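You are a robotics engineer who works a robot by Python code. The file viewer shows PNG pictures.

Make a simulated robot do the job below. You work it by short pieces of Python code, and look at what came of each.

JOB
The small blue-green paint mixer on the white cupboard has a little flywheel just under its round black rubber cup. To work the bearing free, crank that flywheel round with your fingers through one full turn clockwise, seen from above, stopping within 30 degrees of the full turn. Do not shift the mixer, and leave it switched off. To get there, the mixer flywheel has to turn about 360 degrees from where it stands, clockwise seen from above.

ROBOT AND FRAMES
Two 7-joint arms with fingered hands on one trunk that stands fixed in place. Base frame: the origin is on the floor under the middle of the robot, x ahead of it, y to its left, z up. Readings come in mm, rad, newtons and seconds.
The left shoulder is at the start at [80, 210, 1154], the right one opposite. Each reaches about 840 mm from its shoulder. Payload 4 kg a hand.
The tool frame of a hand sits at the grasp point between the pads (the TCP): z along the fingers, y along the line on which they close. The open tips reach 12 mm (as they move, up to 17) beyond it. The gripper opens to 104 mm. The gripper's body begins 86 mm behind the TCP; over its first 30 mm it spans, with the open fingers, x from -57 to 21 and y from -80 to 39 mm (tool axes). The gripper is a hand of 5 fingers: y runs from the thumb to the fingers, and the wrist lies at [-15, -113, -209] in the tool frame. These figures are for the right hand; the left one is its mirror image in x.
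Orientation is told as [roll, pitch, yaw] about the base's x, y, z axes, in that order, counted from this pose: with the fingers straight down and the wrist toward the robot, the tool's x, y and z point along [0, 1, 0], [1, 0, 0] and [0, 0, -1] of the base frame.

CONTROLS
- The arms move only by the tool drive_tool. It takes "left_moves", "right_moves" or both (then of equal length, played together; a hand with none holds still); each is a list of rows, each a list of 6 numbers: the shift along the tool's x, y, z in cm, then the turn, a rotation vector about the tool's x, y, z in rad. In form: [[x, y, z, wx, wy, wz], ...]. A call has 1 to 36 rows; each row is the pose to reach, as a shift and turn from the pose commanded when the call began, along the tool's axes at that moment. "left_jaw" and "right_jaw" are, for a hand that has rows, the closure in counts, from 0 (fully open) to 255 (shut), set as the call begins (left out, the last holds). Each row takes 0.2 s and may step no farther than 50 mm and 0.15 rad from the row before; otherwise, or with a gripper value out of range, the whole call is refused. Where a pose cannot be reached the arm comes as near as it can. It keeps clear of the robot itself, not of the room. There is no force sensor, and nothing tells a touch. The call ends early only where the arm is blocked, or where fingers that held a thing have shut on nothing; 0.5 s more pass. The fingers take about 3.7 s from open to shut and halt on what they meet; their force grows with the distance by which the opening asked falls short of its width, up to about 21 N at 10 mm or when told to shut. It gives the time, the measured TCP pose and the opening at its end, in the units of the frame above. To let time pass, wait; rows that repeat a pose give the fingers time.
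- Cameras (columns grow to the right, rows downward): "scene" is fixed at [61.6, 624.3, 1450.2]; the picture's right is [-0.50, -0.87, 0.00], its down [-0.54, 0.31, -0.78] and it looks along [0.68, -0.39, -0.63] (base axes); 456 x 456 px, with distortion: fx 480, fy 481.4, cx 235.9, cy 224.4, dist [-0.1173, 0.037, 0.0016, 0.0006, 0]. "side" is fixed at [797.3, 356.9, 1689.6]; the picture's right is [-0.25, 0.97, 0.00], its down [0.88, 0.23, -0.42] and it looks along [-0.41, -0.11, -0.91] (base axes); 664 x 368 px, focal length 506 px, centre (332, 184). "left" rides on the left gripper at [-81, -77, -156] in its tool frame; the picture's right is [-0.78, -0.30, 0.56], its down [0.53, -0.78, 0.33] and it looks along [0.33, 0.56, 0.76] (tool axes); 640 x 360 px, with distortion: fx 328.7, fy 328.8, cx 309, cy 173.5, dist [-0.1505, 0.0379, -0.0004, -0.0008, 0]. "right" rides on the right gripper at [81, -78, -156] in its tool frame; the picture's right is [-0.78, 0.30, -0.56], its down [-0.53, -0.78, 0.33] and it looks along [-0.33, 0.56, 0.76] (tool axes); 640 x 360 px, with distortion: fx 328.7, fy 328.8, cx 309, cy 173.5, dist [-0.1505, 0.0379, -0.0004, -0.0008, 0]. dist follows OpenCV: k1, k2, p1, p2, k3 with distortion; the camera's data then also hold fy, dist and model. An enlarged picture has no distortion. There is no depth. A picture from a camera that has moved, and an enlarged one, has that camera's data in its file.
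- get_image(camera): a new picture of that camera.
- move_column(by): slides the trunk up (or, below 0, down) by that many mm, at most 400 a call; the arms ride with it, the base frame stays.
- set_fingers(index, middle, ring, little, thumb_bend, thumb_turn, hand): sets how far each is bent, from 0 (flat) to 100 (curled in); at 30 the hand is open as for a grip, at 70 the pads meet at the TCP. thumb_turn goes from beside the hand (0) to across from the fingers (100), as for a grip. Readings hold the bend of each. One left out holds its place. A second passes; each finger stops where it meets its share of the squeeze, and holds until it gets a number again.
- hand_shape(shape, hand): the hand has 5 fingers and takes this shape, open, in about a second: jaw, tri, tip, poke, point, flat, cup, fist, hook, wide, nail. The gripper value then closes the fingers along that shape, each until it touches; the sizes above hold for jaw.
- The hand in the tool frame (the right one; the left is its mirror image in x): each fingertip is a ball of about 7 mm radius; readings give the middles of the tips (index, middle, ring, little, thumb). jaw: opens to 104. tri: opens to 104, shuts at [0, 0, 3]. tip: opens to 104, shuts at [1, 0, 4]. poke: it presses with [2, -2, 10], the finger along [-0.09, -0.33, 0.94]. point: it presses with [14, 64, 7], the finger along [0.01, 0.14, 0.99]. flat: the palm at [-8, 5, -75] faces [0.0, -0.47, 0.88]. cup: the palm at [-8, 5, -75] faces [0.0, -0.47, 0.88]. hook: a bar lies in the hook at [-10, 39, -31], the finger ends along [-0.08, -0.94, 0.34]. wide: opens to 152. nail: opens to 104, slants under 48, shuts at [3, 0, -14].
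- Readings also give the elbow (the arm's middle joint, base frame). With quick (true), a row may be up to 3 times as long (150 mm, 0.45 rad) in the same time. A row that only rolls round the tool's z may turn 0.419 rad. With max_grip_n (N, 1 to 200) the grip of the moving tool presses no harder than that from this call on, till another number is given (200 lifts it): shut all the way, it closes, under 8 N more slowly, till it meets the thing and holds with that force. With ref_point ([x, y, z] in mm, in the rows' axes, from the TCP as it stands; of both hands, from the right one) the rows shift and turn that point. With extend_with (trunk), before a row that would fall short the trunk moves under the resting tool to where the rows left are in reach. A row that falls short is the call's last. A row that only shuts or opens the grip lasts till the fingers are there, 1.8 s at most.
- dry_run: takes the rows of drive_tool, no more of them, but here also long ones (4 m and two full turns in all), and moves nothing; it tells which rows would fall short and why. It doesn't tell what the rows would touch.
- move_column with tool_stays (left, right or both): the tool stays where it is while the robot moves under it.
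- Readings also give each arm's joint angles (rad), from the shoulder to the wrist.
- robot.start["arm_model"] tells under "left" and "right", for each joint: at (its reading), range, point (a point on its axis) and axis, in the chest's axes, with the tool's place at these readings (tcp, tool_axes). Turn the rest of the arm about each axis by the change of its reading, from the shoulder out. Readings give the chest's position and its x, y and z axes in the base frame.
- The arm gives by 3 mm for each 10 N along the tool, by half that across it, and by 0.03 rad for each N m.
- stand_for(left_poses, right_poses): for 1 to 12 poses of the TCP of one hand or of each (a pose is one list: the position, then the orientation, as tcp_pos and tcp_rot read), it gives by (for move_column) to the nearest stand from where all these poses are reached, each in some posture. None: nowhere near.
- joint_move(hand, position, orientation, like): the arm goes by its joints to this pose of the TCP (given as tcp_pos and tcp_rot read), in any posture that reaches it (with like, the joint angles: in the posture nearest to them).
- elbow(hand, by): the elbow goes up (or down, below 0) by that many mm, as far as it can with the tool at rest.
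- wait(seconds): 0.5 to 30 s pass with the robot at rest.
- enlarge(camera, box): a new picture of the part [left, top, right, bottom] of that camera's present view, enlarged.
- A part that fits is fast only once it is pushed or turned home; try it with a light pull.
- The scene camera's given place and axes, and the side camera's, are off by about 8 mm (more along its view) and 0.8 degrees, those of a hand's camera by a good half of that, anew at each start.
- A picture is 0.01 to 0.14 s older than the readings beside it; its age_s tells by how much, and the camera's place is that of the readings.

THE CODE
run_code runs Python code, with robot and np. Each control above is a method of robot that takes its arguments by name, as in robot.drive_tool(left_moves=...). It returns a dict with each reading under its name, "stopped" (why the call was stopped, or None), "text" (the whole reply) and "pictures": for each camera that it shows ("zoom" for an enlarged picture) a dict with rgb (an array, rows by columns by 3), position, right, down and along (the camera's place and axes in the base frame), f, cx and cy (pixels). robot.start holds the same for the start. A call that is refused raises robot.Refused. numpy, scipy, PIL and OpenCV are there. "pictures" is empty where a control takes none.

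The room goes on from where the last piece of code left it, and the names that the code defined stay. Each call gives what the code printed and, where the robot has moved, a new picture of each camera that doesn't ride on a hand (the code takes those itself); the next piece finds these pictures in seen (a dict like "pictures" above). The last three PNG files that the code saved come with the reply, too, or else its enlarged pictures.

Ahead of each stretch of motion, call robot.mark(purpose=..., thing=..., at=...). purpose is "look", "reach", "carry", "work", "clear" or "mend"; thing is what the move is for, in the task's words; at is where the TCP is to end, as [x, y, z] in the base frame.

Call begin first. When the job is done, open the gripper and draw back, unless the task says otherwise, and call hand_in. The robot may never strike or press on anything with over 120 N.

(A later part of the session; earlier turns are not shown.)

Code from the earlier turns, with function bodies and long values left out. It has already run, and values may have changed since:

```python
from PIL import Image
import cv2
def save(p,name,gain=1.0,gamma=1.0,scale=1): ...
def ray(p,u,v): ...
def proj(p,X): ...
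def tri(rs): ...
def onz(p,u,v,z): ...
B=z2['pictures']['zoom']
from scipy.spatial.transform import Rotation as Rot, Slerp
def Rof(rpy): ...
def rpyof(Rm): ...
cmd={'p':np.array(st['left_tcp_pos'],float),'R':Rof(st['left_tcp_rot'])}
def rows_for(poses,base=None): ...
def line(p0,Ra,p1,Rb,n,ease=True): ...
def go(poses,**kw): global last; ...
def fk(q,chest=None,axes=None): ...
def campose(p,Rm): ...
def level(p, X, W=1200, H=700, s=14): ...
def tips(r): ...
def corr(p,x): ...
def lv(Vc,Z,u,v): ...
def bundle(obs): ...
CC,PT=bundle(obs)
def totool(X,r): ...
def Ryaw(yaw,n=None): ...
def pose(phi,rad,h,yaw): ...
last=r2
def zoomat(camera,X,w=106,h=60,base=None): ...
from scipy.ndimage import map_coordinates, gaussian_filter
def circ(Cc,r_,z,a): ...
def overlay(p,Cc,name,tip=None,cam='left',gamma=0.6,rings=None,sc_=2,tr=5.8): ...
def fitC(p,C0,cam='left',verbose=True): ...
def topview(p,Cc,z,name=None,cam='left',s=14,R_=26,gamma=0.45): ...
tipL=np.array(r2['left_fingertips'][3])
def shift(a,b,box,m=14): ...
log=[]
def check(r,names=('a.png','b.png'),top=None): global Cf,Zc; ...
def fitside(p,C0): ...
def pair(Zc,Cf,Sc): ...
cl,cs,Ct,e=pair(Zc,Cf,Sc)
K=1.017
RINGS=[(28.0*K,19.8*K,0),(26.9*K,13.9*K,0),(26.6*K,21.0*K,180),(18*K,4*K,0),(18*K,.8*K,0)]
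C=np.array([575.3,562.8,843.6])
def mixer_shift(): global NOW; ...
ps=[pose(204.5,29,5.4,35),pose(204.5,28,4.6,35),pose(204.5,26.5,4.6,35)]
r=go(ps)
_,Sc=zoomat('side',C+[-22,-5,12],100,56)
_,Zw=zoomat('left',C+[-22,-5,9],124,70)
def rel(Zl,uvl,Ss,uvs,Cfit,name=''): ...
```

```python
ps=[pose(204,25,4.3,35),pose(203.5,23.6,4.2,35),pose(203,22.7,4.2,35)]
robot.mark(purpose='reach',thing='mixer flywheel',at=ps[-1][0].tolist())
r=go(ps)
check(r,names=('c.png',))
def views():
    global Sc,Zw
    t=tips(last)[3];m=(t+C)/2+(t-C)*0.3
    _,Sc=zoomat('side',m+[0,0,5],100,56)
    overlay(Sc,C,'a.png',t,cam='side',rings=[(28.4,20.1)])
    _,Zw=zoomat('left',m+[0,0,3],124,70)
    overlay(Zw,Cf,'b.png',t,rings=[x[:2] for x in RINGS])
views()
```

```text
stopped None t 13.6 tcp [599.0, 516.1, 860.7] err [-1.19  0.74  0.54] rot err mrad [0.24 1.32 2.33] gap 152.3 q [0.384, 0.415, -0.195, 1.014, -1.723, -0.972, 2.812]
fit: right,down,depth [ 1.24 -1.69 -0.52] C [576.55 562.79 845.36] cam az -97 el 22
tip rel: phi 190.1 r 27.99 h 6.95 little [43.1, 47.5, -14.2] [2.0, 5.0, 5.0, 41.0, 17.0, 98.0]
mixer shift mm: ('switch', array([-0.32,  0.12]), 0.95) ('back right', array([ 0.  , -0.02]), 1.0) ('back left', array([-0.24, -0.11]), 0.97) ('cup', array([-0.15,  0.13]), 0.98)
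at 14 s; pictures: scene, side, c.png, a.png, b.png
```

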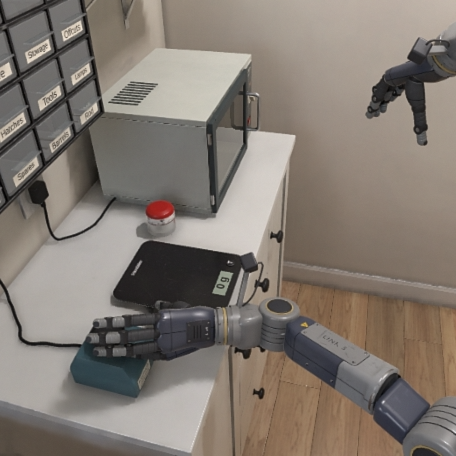

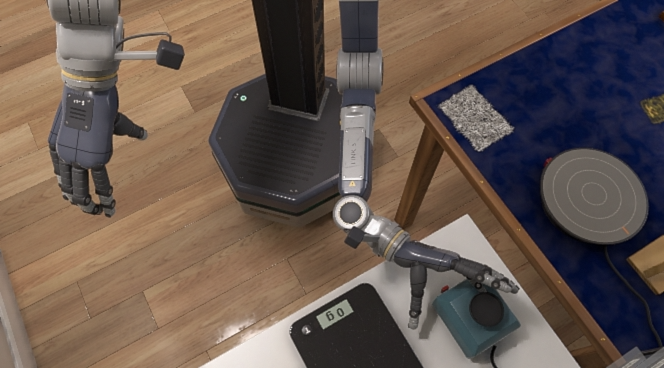

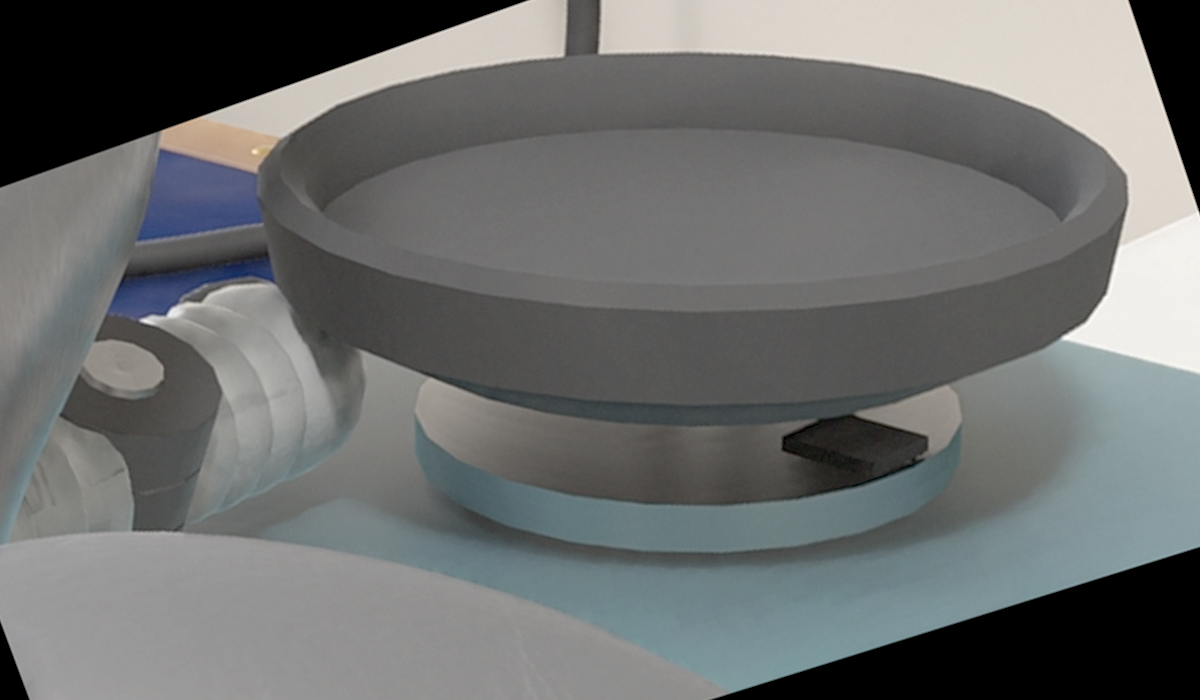

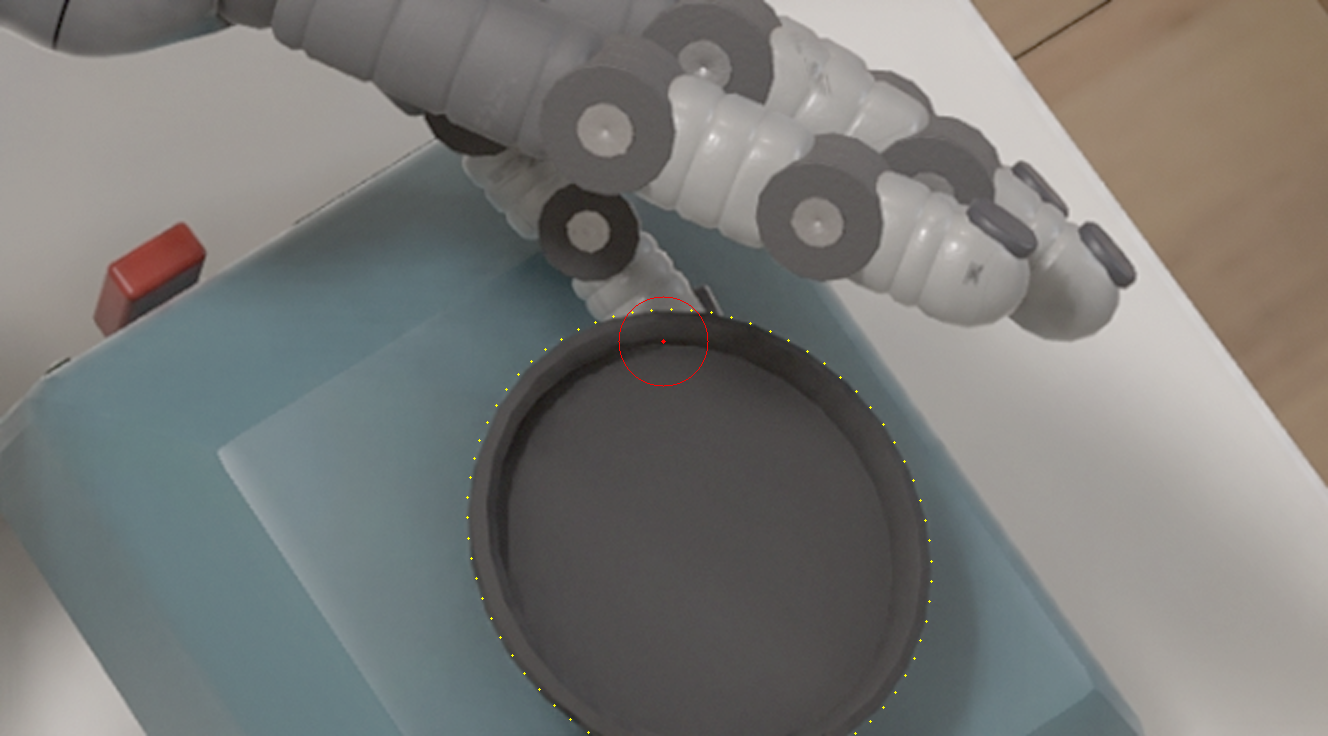

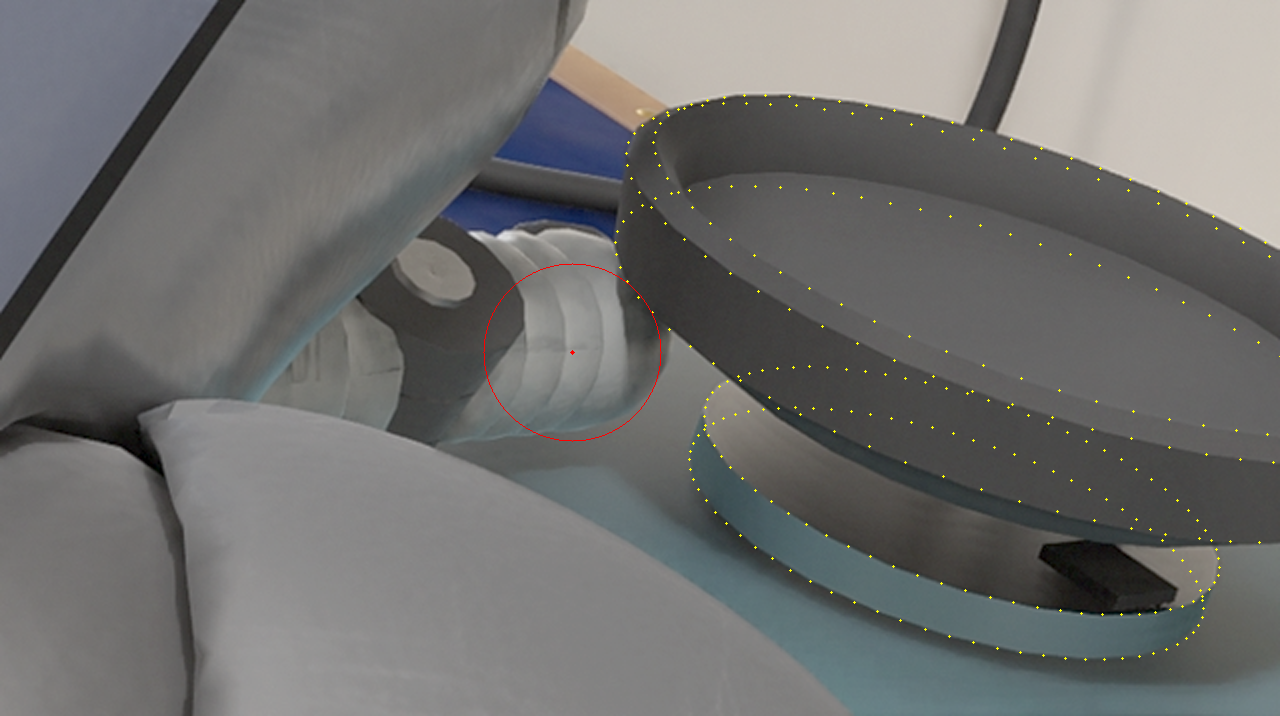

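```python
rel(Zw,(433,271),Sc,(588,231),Cf,'hub');rel(Zw,(572,325),Sc,(662,333),Cf,'tip')
print(r['text'])
# cup height relative to the flywheel in each view
ims=[]
for rr_,z_,c_,_ in log:
    ims.append(level(corr(z_,CC['left']),c_+[0,0,9],W=1000,H=560,s=16)['rgb'])
save(np.vstack([np.hstack(ims[:2]),np.hstack(ims[2:4])]),'a.png',gamma=0.55)
```

```text
hub r 40.44 phi 205.4 h 13.87 e 0.20 tool [ 37.88  44.79 -29.97]
tip r 28.28 phi 190.6 h 8.70 e 0.36 tool [ 41.68  48.26 -14.99]
time: 13.6
left_tcp_pos: [599.0, 516.1, 860.7]
left_tcp_rot: [-1.277, -0.524, 2.034]
left_finger_gap: 152.3
left_shape: fingers
left_bend: [2.0, 5.0, 5.0, 41.0, 17.0, 98.0]
left_fingertips: [[-10.5, 93.3, -20.6], [11.7, 99.9, -12.9], [32.3, 91.3, -19.8], [43.1, 47.5, -14.2], [1.1, -73.2, -3.9]]
left_joint angles: [0.384, 0.415, -0.195, 1.014, -1.723, -0.972, 2.812]
left_elbow: [174.0, 248.9, 871.9]
right_tcp_pos: [573.1, 6.2, 1069.2]
right_tcp_rot: [-0.003, 0.003, 0.0]
right_finger_gap: 103.7
right_shape: jaw
right_bend: [30.0, 30.0, 30.0, 30.0, 30.0, 97.0]
right_fingertips: [[5.4, 58.2, 2.5], [-10.6, 59.0, 3.8], [-28.0, 58.6, -0.1], [-43.0, 56.7, -18.8], [-0.1, -59.4, 2.5]]
right_joint angles: [-0.209, 1.243, -0.44, 1.347, 0.136, -1.951, 0.579]
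right_elbow: [352.5, -160.7, 1039.4]
left joints allow a turn about the tool's z of: [3.491, -4.538]
trunk travel left (down, up): [-529.0, 311.0]
chest position: [3.7, 1.5, 1154.1]
chest axes: [[1.0, 0.0, -0.0029], [0.0, 1.0, -0.0009], [0.0029, 0.0009, 1.0]]
at 14 s; pictures: a.png
```

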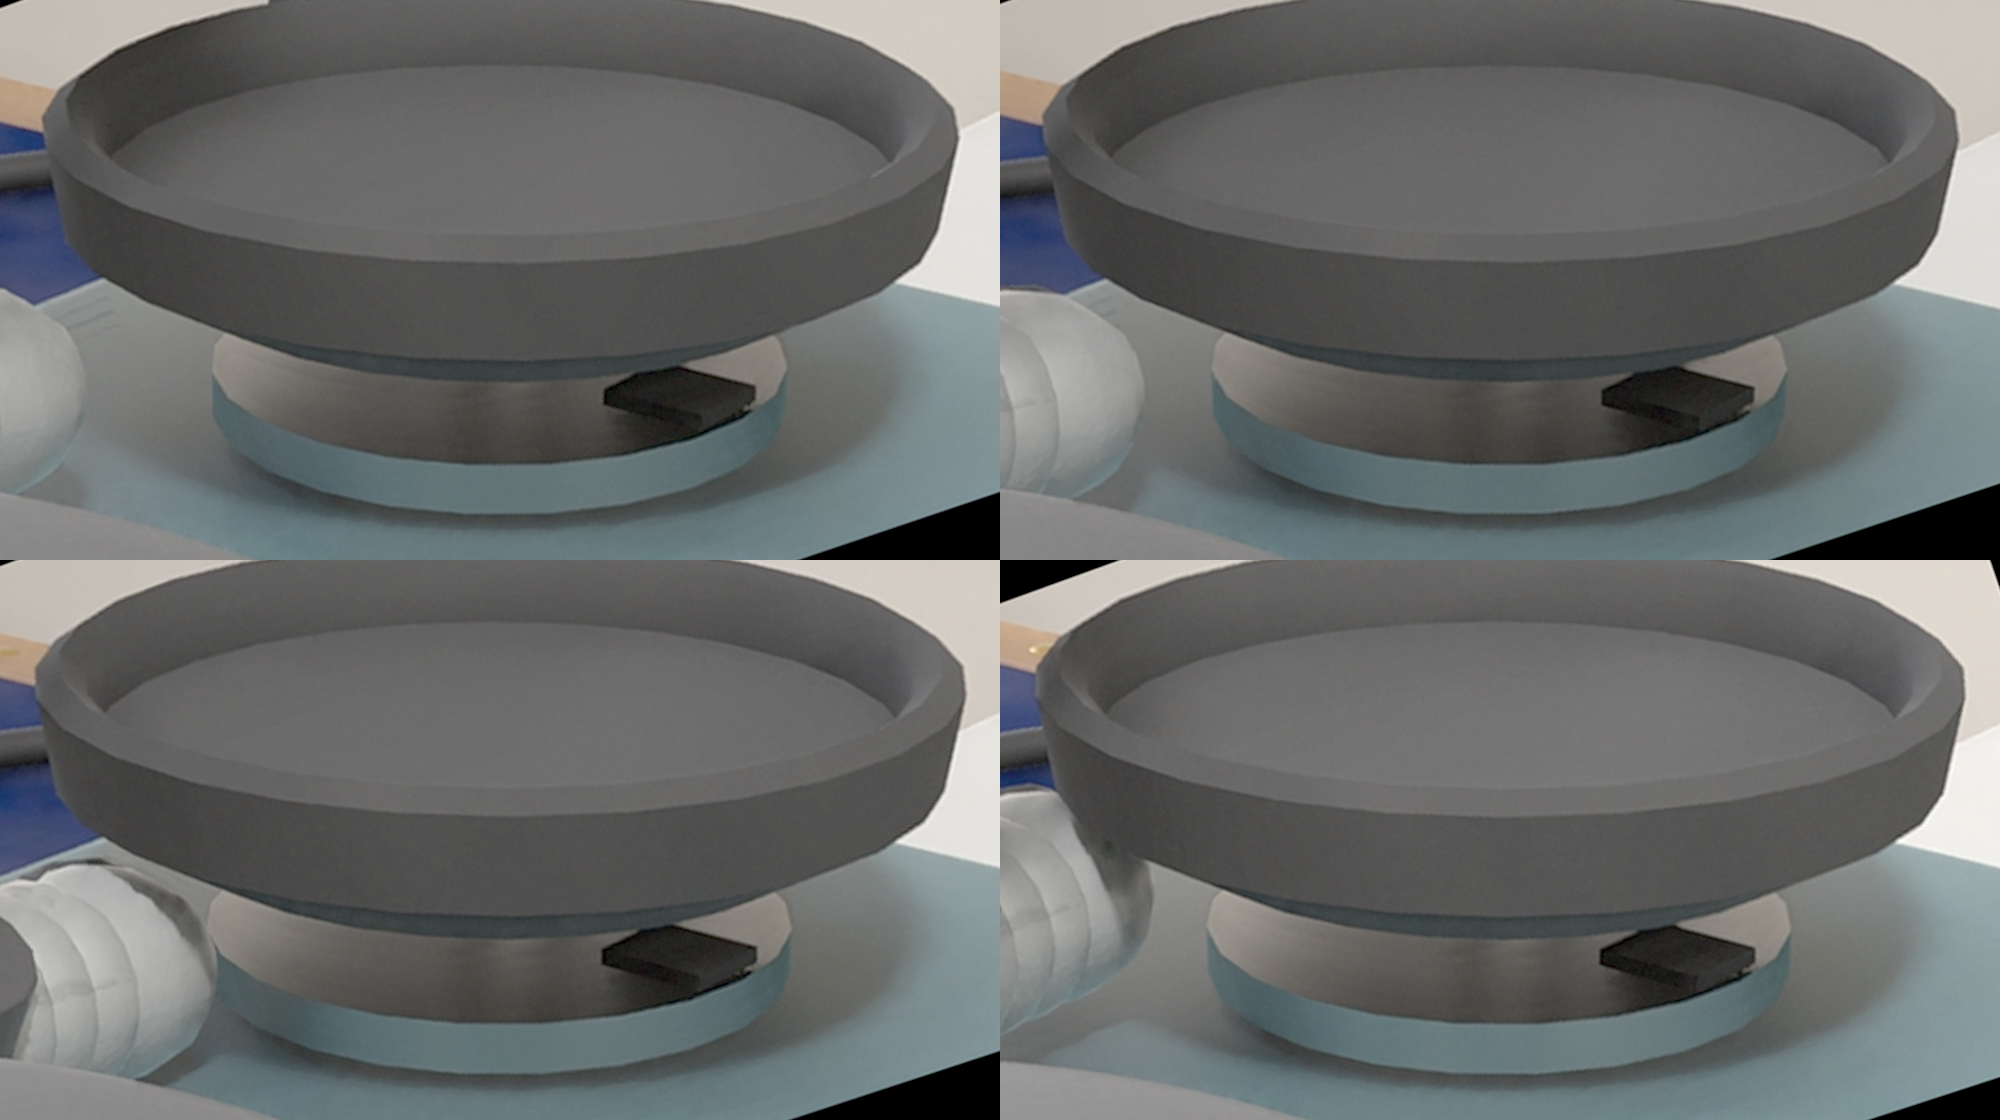

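```python
for rr_,z_,c_,_ in log:
    c2=fitC(z_,C,verbose=False)
    Rm=Rof(rr_['left_tcp_rot'])
    M=np.c_[z_['right'],z_['down'],z_['along']]
    f_=fk(rr_['left_joint angles'],rr_['chest position'],rr_['chest axes'])
    print('cam',z_['position'],'in tool',totool(z_['position'],rr_),'C in cam',(c2-z_['position'])@M,'C',c2,'fk',f_[0],'axes',(Rm.T@M).ravel().round(4).tolist())
```

```text
cam [533.8 338.8 932.9] in tool [ -81.69  -77.58 -155.83] C in cam [-27.17  37.66 240.21] C [575.97 562.88 844.18] fk [588.39 507.93 868.73] axes [-0.7757, 0.5348, 0.3349, -0.2956, -0.7767, 0.5562, 0.5576, 0.3325, 0.7605]
cam [537.1 339.9 931.2] in tool [ -80.79  -77.4  -156.02] C in cam [-29.88  35.73 237.64] C [575.25 562.45 843.67] fk [591.81 509.75 866.95] axes [-0.7759, 0.5344, 0.3353, -0.2945, -0.7768, 0.5567, 0.5579, 0.3332, 0.76]
cam [539.6 342.  929. ] in tool [ -79.77  -77.55 -155.31] C in cam [-31.25  33.62 234.92] C [575.38 562.73 843.6 ] fk [594.96 510.59 865.05] axes [-0.7753, 0.5353, 0.335, -0.2955, -0.7764, 0.5568, 0.558, 0.3327, 0.7601]
cam [543.7 344.9 929.6] in tool [ -82.14  -76.74 -156.46] C in cam [-33.39  31.51 231.39] C [576.55 562.79 845.36] fk [596.88 515.22 864.57] axes [-0.7774, 0.5349, 0.3311, -0.2978, -0.7766, 0.5551, 0.554, 0.3329, 0.763]
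at 14 s; pictures: none, as the robot has not moved
```

```python
MC=np.array([-0.7760,0.5348,0.3343,-0.2958,-0.7766,0.5562,0.5570,0.3328,0.7609]).reshape(3,3)
MC=Rot.from_matrix(MC).as_matrix();PC=np.array([-81.1,-77.3,-155.9])
Zw0=Zw
r=robot.wait(seconds=1.0);last=r
print(r['left_bend'],r['left_fingertips'][3],r['left_joint angles'])
t=tips(log[-1][0])[3];m=(t+C)/2+(t-C)*0.3
_,Zw=zoomat('left',m+[0,0,3],124,70)
print(Zw0['cx'],Zw['cx'],Zw0['cy'],Zw['cy'])
save(np.vstack([Zw0['rgb'],Zw['rgb']]),'a.png',gamma=0.6,scale=1.5)
mixer_shift()
```

```text
[2.0, 5.0, 5.0, 46.0, 17.0, 98.0] [41.9, 40.9, -12.5] [0.384, 0.415, -0.197, 1.014, -1.723, -0.97, 2.808]
743.3 747.9 53.2 58.5
mixer shift mm: ('switch', array([-0.34,  0.13]), 0.95) ('back right', array([-0.  , -0.01]), 1.0) ('back left', array([-0.24, -0.13]), 0.97) ('cup', array([-0.16,  0.12]), 0.99)
at 15 s; pictures: scene, side, a.png
```

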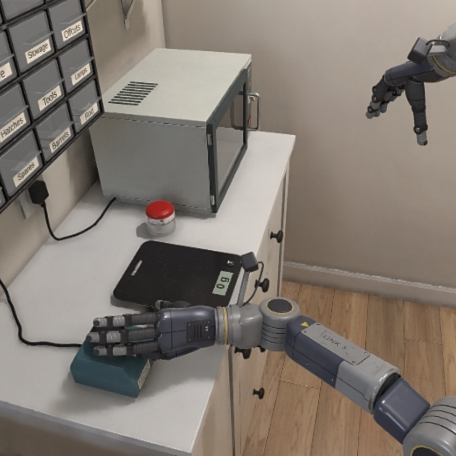

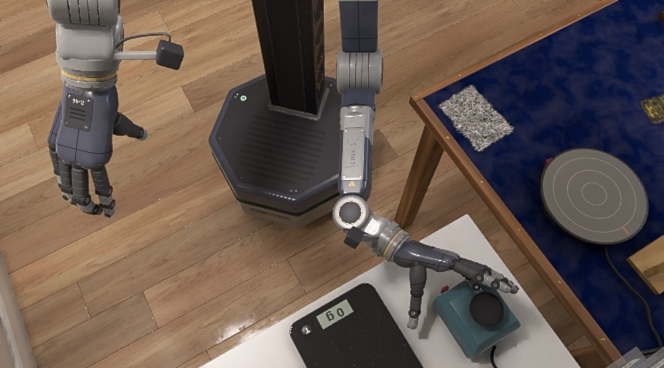

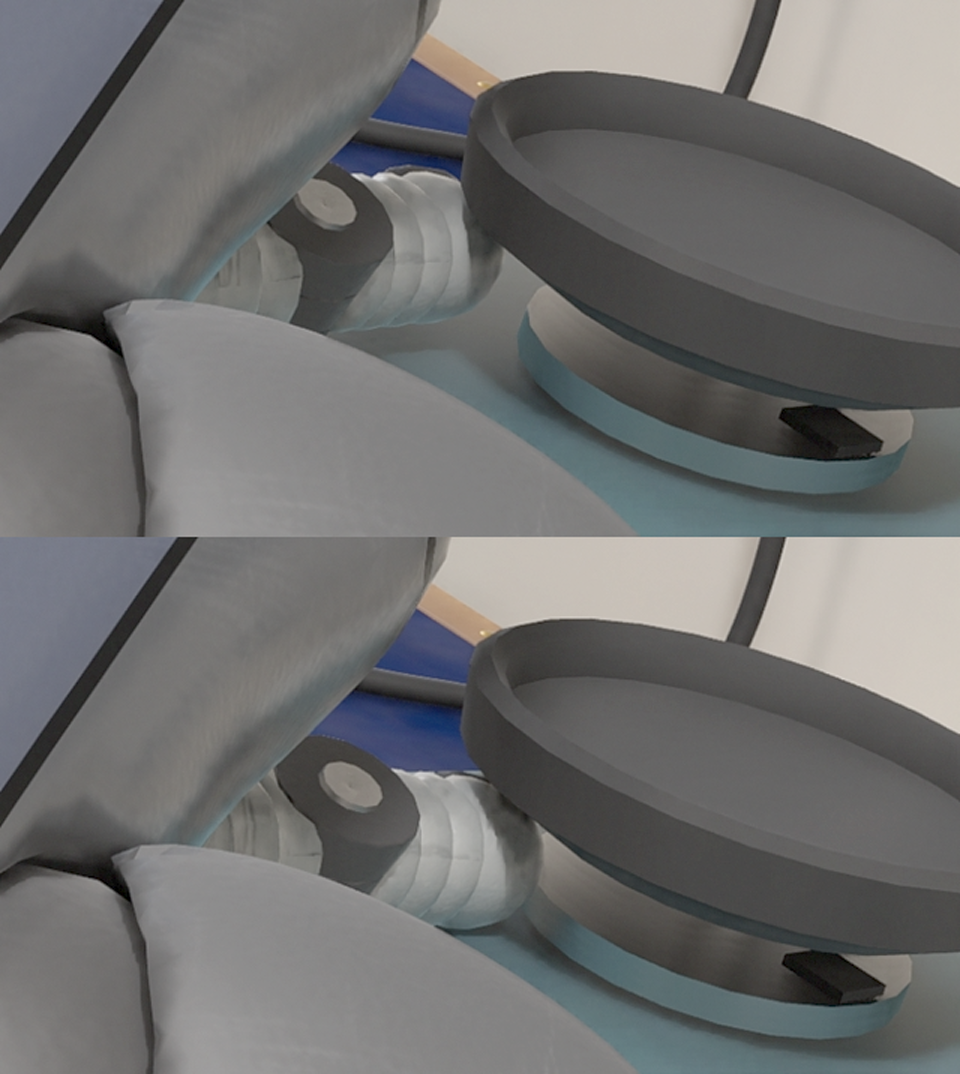

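```python
check(r,names=('c.png',))
views()
```

```text
fit: right,down,depth [ 1.15 -0.95 -1.06] C [576.37 562.04 844.87] cam az -96 el 21
tip rel: phi 202.4 r 25.70 h 5.65 little [41.9, 40.9, -12.5] [2.0, 5.0, 5.0, 46.0, 17.0, 98.0]
mixer shift mm: ('switch', array([-0.34,  0.13]), 0.95) ('back right', array([ 0.  , -0.01]), 1.0) ('back left', array([-0.24, -0.12]), 0.97) ('cup', array([-0.15,  0.13]), 0.99)
at 15 s; pictures: c.png, a.png, b.png
```

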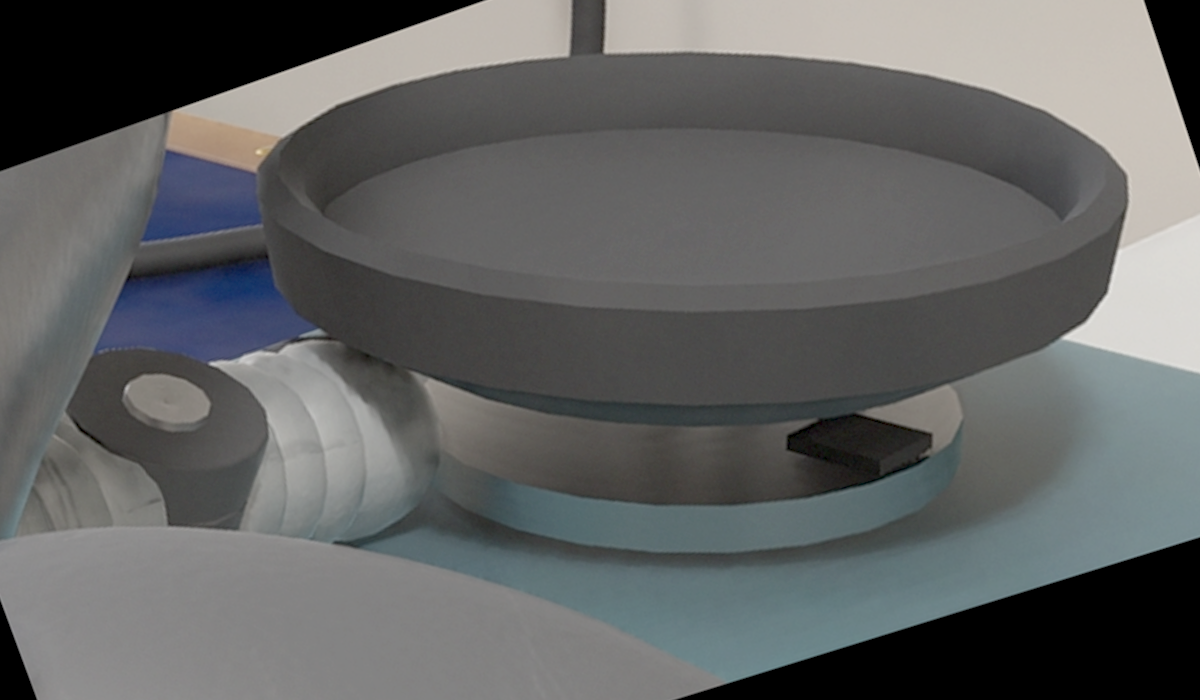

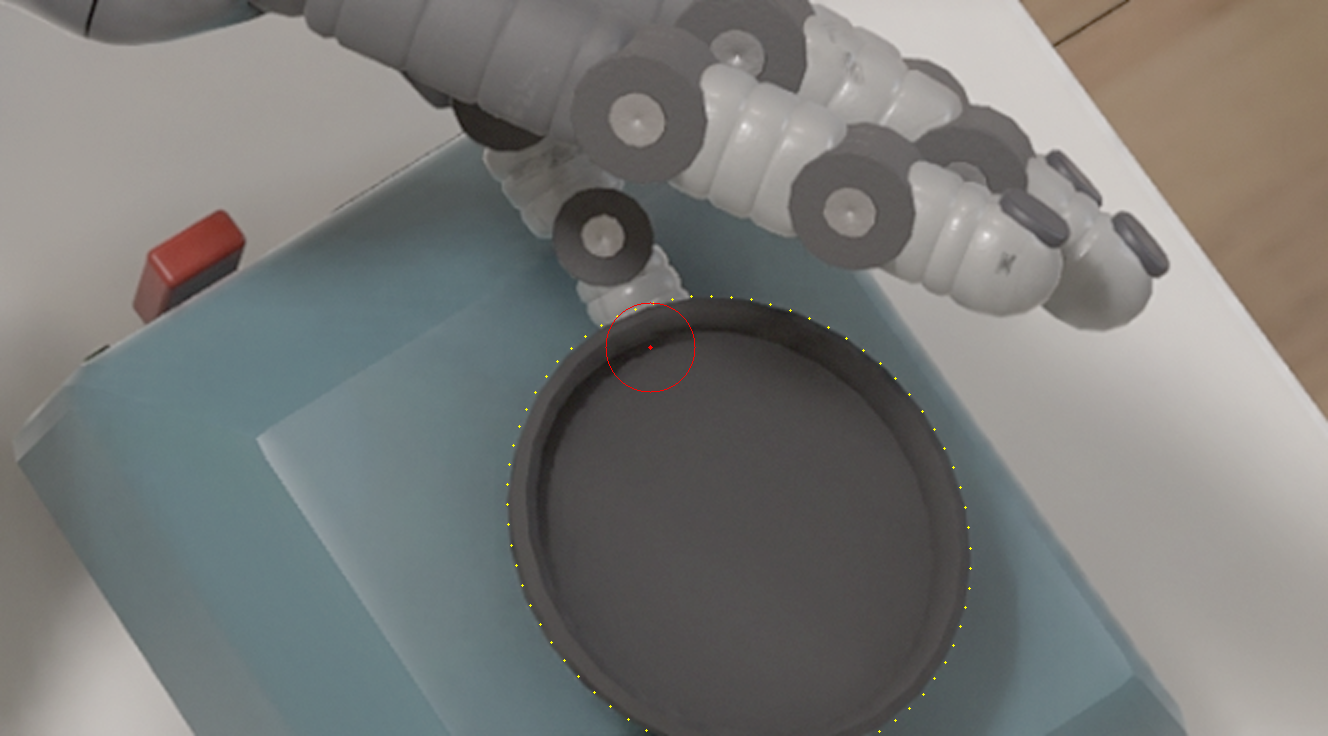

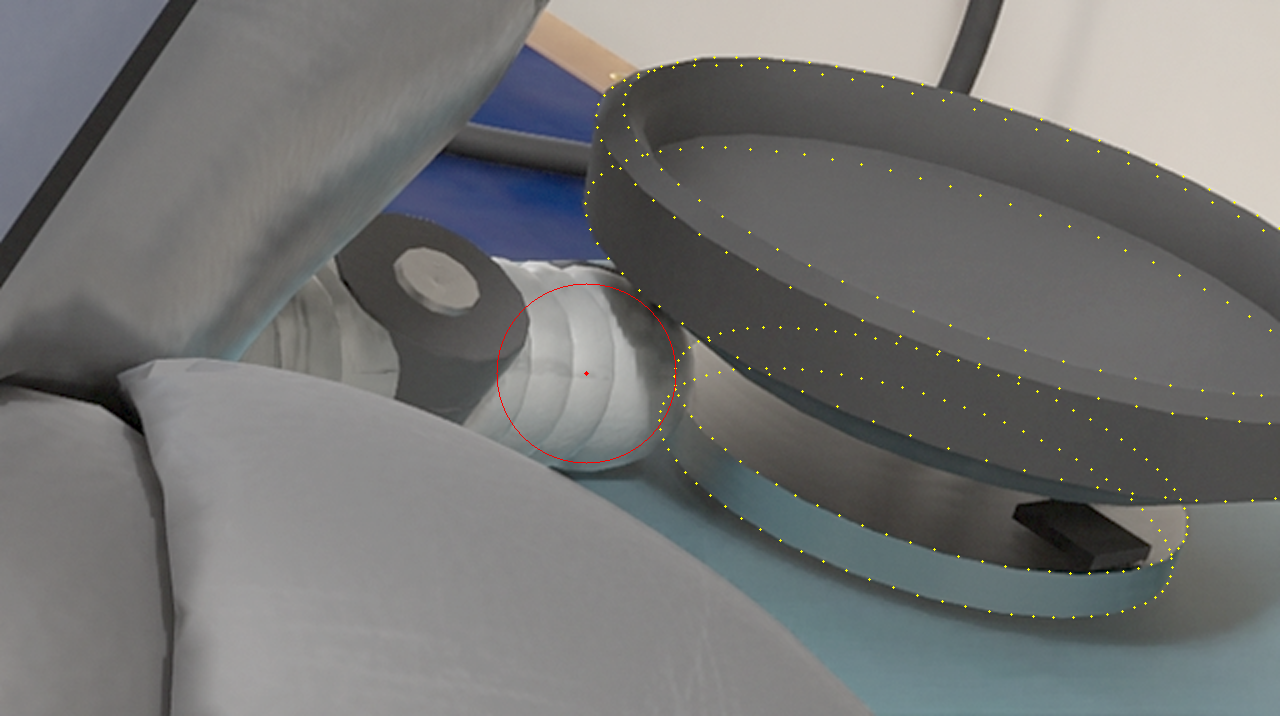

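```python
rel(Zw,(437,279),Sc,(602,235),Cf,'hub');rel(Zw,(593,366),Sc,(657,345),Cf,'tip')
a_,b_=[level(corr(z_,CC['left']),c_+[0,0,9],W=1000,H=600,s=16)['rgb'].astype(np.float32) for _,z_,c_,_ in log[-2:]]
def enh(a): 
    g=gaussian_filter(a.mean(2),1.5);return np.clip((g-15)*6,0,255).astype(np.uint8)
Image.fromarray(np.vstack([enh(a_),enh(b_)])).save('a.png')
d_=gaussian_filter(np.sqrt(b_).mean(2)-np.sqrt(a_).mean(2),1.2)
Image.fromarray(np.clip(128+d_*90,0,255).astype(np.uint8)).save('b.png')
Image.fromarray(np.hstack([topview(z_,c_,5.3) for _,z_,c_,_ in log[-2:]])).save('c.png')
```

```text
hub r 39.20 phi 210.5 h 12.58 e 0.12 tool [ 37.88  40.4  -27.79]
tip r 25.40 phi 202.3 h 6.19 e 0.03 tool [ 41.37  41.18 -12.35]
at 15 s; pictures: a.png, b.png, c.png
```

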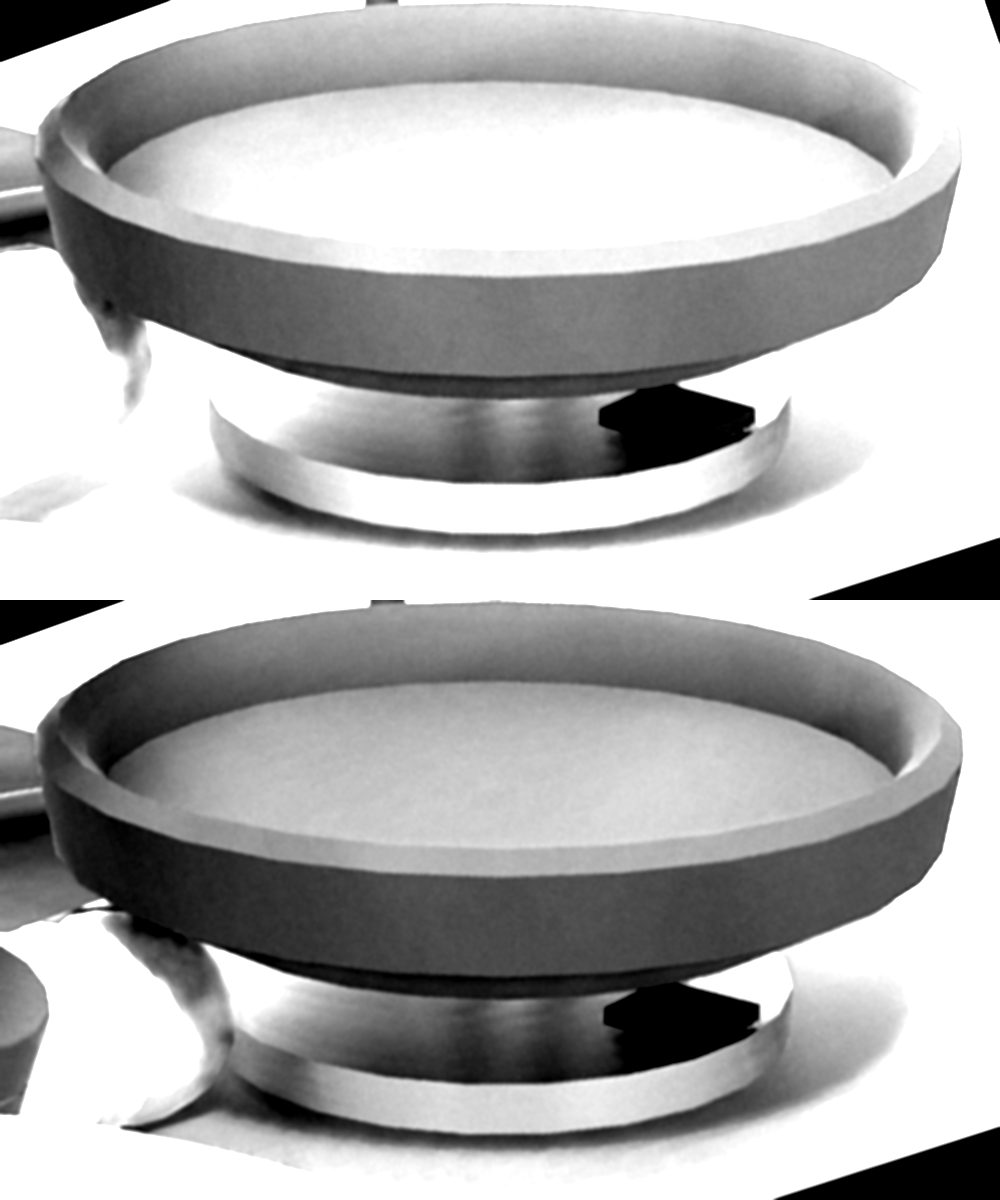

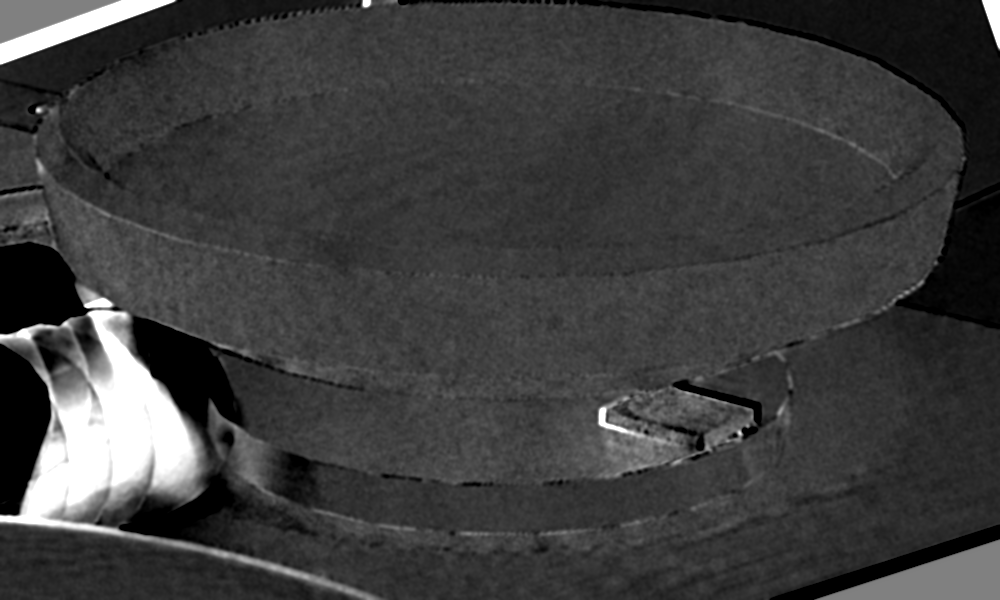

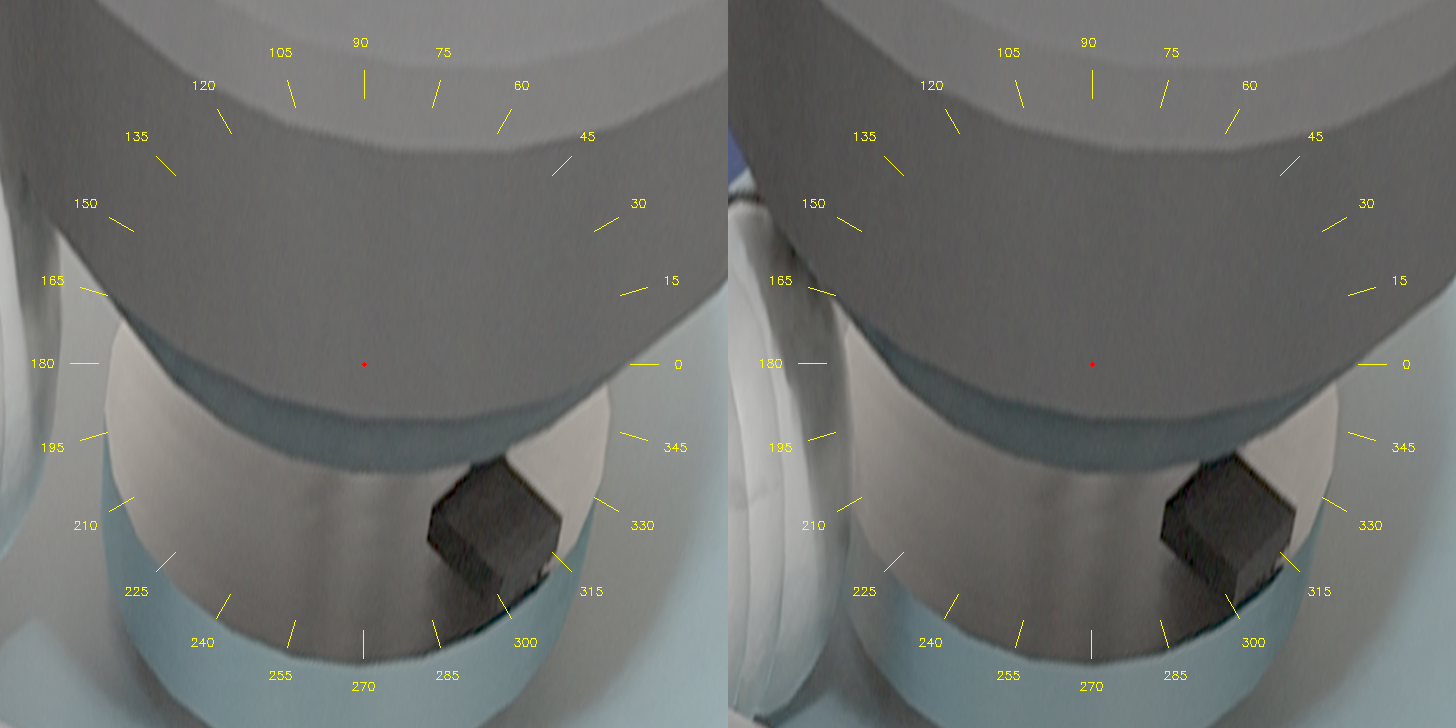

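```python
def tool_of(X,p): return PC+MC@((X-p['position'])@np.c_[p['right'],p['down'],p['along']])
def hubfind(p,guess):
    c=corr(p,CC['left']);M=np.c_[p['right'],p['down'],p['along']]
    Xg=p['position']+M@(MC.T@(np.array(guess)-PC));u,v=proj(c,Xg)[0]
    g=gaussian_filter(p['rgb'].mean(2),0.8);s=c['f']/205
    best=None
    for th in np.arange(20,200,4):
        n_,lab,stt,cen=cv2.connectedComponentsWithStats((g>th).astype(np.uint8))
        for i in range(1,n_):
            ar=stt[i,4]/s**2
            if 9<ar<20 and stt[i,2]/s<6.3 and stt[i,3]/s<5.5 and np.hypot(*(cen[i]-[u,v]))<9*s:
                if best is None or abs(ar-15.5)<best[0]: best=(abs(ar-15.5),cen[i],ar)
    if best is None: return None
    o,d=ray(c,*best[1]);o2=tool_of(o,p);d2=tool_of(o+d,p)-o2
    return o2+d2*(guess[0]-o2[0])/d2[0]
cmds=[np.array([589.77,510.2,864.76]),np.array([594.44,511.99,862.96]),np.array([596.97,513.24,860.56]),cmd['p'],cmd['p']]
for (rr_,z_,c_,_),pc in zip(log,cmds):
    c2=fitC(z_,C,verbose=False);ct=tool_of(c2,z_)
    print('hub',hubfind(z_,[39.5,40,-27.5]),'C in commanded frame',pc+Ryaw(35)@ct,'cam in tool',totool(z_['position'],rr_))
```

```text
hub [ 39.5   40.34 -29.29] C in commanded frame [576.44 563.01 842.71] cam in tool [ -81.69  -77.58 -155.83]
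hub [ 39.5   40.32 -29.29] C in commanded frame [577.42 563.27 842.2 ] cam in tool [ -80.79  -77.4  -156.02]
hub [ 39.5   38.97 -26.34] C in commanded frame [577.4  562.67 841.75] cam in tool [ -79.77  -77.55 -155.31]
hub [ 39.5   44.59 -30.05] C in commanded frame [577.17 562.28 843.19] cam in tool [ -82.14  -76.74 -156.46]
hub [ 39.5   41.19 -28.88] C in commanded frame [576.65 563.37 842.5 ] cam in tool [ -82.61  -78.29 -155.38]
at 15 s; pictures: none, as the robot has not moved
```

```python
CK=np.array([577.0,562.9,842.4]);tipF=np.array([42.3,39.6,-11.8])
def pose(phi,rad,h,yaw,n=None):
    Rm=Ryaw(yaw,n);a=np.radians(phi)
    return CK+[rad*np.cos(a),rad*np.sin(a),h]-Rm@tipF,Rm
def pol(t): return np.array([np.degrees(np.arctan2(t[1],t[0]))%360,np.hypot(*t[:2]),t[2]])
s0=np.r_[pol(cmd['p']+cmd['R']@tipF-CK),35];print(s0)
def check(r,lv='a.png',top='b.png'):
    global Zc,Cf
    _,Zc=zoomat('left',C+[-8,0,9],130,73)
    Cf=fitC(Zc,C,verbose=False);ct=tool_of(Cf,Zc);ck=cmd['p']+cmd['R']@ct
    print('C cmd frame',ck,'free tip',pol(cmd['R']@(tipF-ct)),'read tip',pol(cmd['R']@(np.array(r['left_fingertips'][3])-ct)))
    print('hub',hubfind(Zc,[38.7,40,-27.5]),'(free 38.2 -27.2) little',r['left_fingertips'][3],r['left_bend'])
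    mixer_shift();log.append((r,Zc,Cf,NOW));cmds.append((cmd['p'],cmd['R'],ck))
    save(level(corr(Zc,CC['left']),Cf+[-8,0,8],s=14),lv,gamma=0.55)
    if top: topview(Zc,Cf,5.3,top)
ps=[pose(205,24.5,6.0,34),pose(199,24.6,6.1,32.5),pose(192,24.6,6.1,31),pose(185,24.6,6.1,29.5),pose(178,24.6,6.1,28),pose(172,24.6,6.1,26.5)]
robot.mark(purpose='work',thing='mixer flywheel',at=ps[-1][0].tolist())
r=go(ps);check(r)
```

```text
[206.57  23.91   5.41  35.  ]
stopped None t 17.1 tcp [589.8, 523.7, 863.5] err [-1.47  0.41  2.65] rot err mrad [3.02 3.01 3.19] gap 152.4 q [0.51, 0.325, -0.211, 1.138, -1.794, -0.728, 2.85]
C cmd frame [577.28 561.96 841.66] free tip [169.96  25.02   6.84] read tip [160.83  30.29   8.31]
hub [ 38.7   39.77 -30.56] (free 38.2 -27.2) little [44.8, 46.0, -13.2] [2.0, 5.0, 5.0, 41.0, 17.0, 98.0]
mixer shift mm: ('switch', array([-0.58,  0.01]), 0.93) ('back right', array([ 0.  , -0.01]), 1.0) ('back left', array([-0.23,  0.03]), 0.99) ('cup', array([-0.14,  0.12]), 0.98)
at 17 s; pictures: scene, side, a.png, b.png
```

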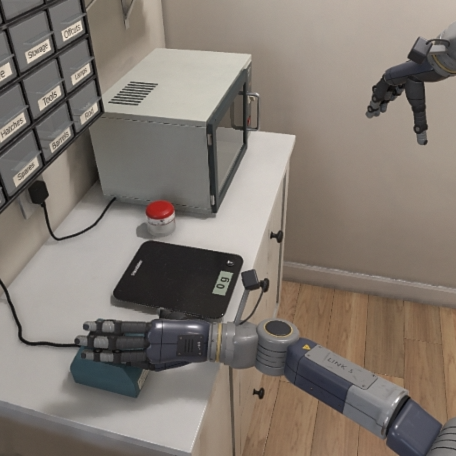

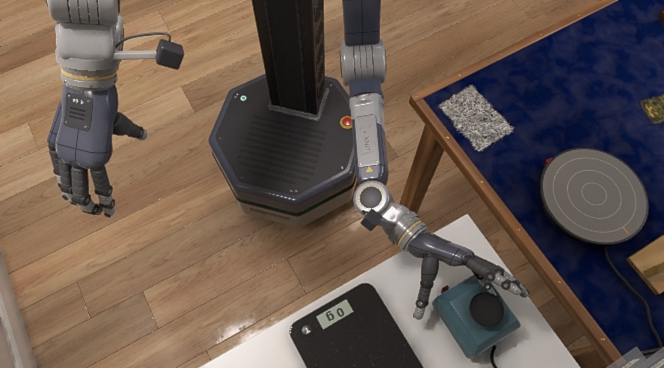

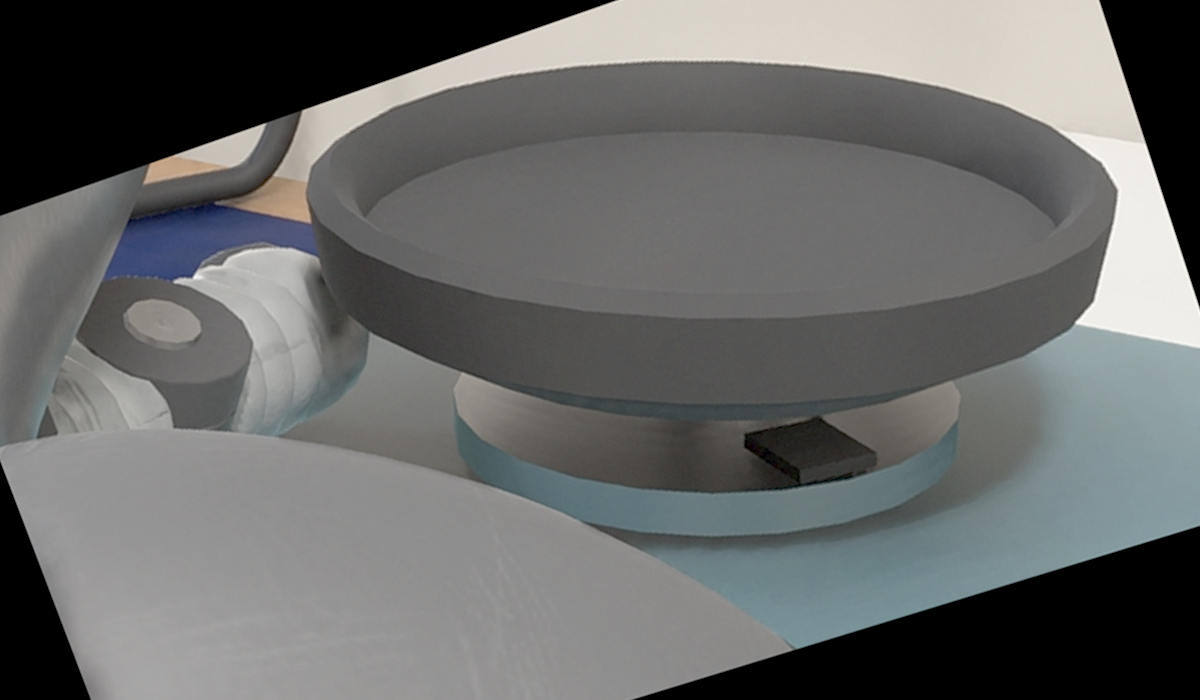

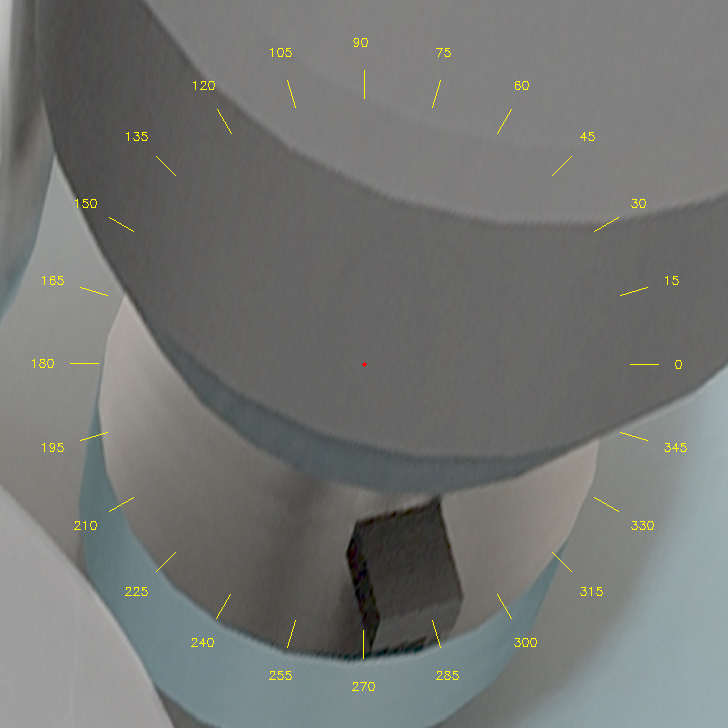

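```python
_,Sc=zoomat('side',C+[-22,0,12],100,56);save(Sc,'c.png',gamma=0.6,scale=2)
r=robot.wait(seconds=1.0);last=r;print(r['left_joint angles'])
check(r)
```

```text
[0.51, 0.325, -0.211, 1.138, -1.794, -0.728, 2.85]
C cmd frame [577.22 561.98 841.31] free tip [169.98  24.96   7.19] read tip [169.36  25.34   6.66]
hub [ 38.7   32.01 -35.79] (free 38.2 -27.2) little [43.0, 39.7, -11.8] [2.0, 5.0, 5.0, 46.0, 17.0, 98.0]
mixer shift mm: ('switch', array([-0.57,  0.03]), 0.93) ('back right', array([ 0.  , -0.01]), 1.0) ('back left', array([-0.23,  0.04]), 0.99) ('cup', array([-0.14,  0.13]), 0.99)
at 18 s; pictures: scene, side, c.png, a.png, b.png
```

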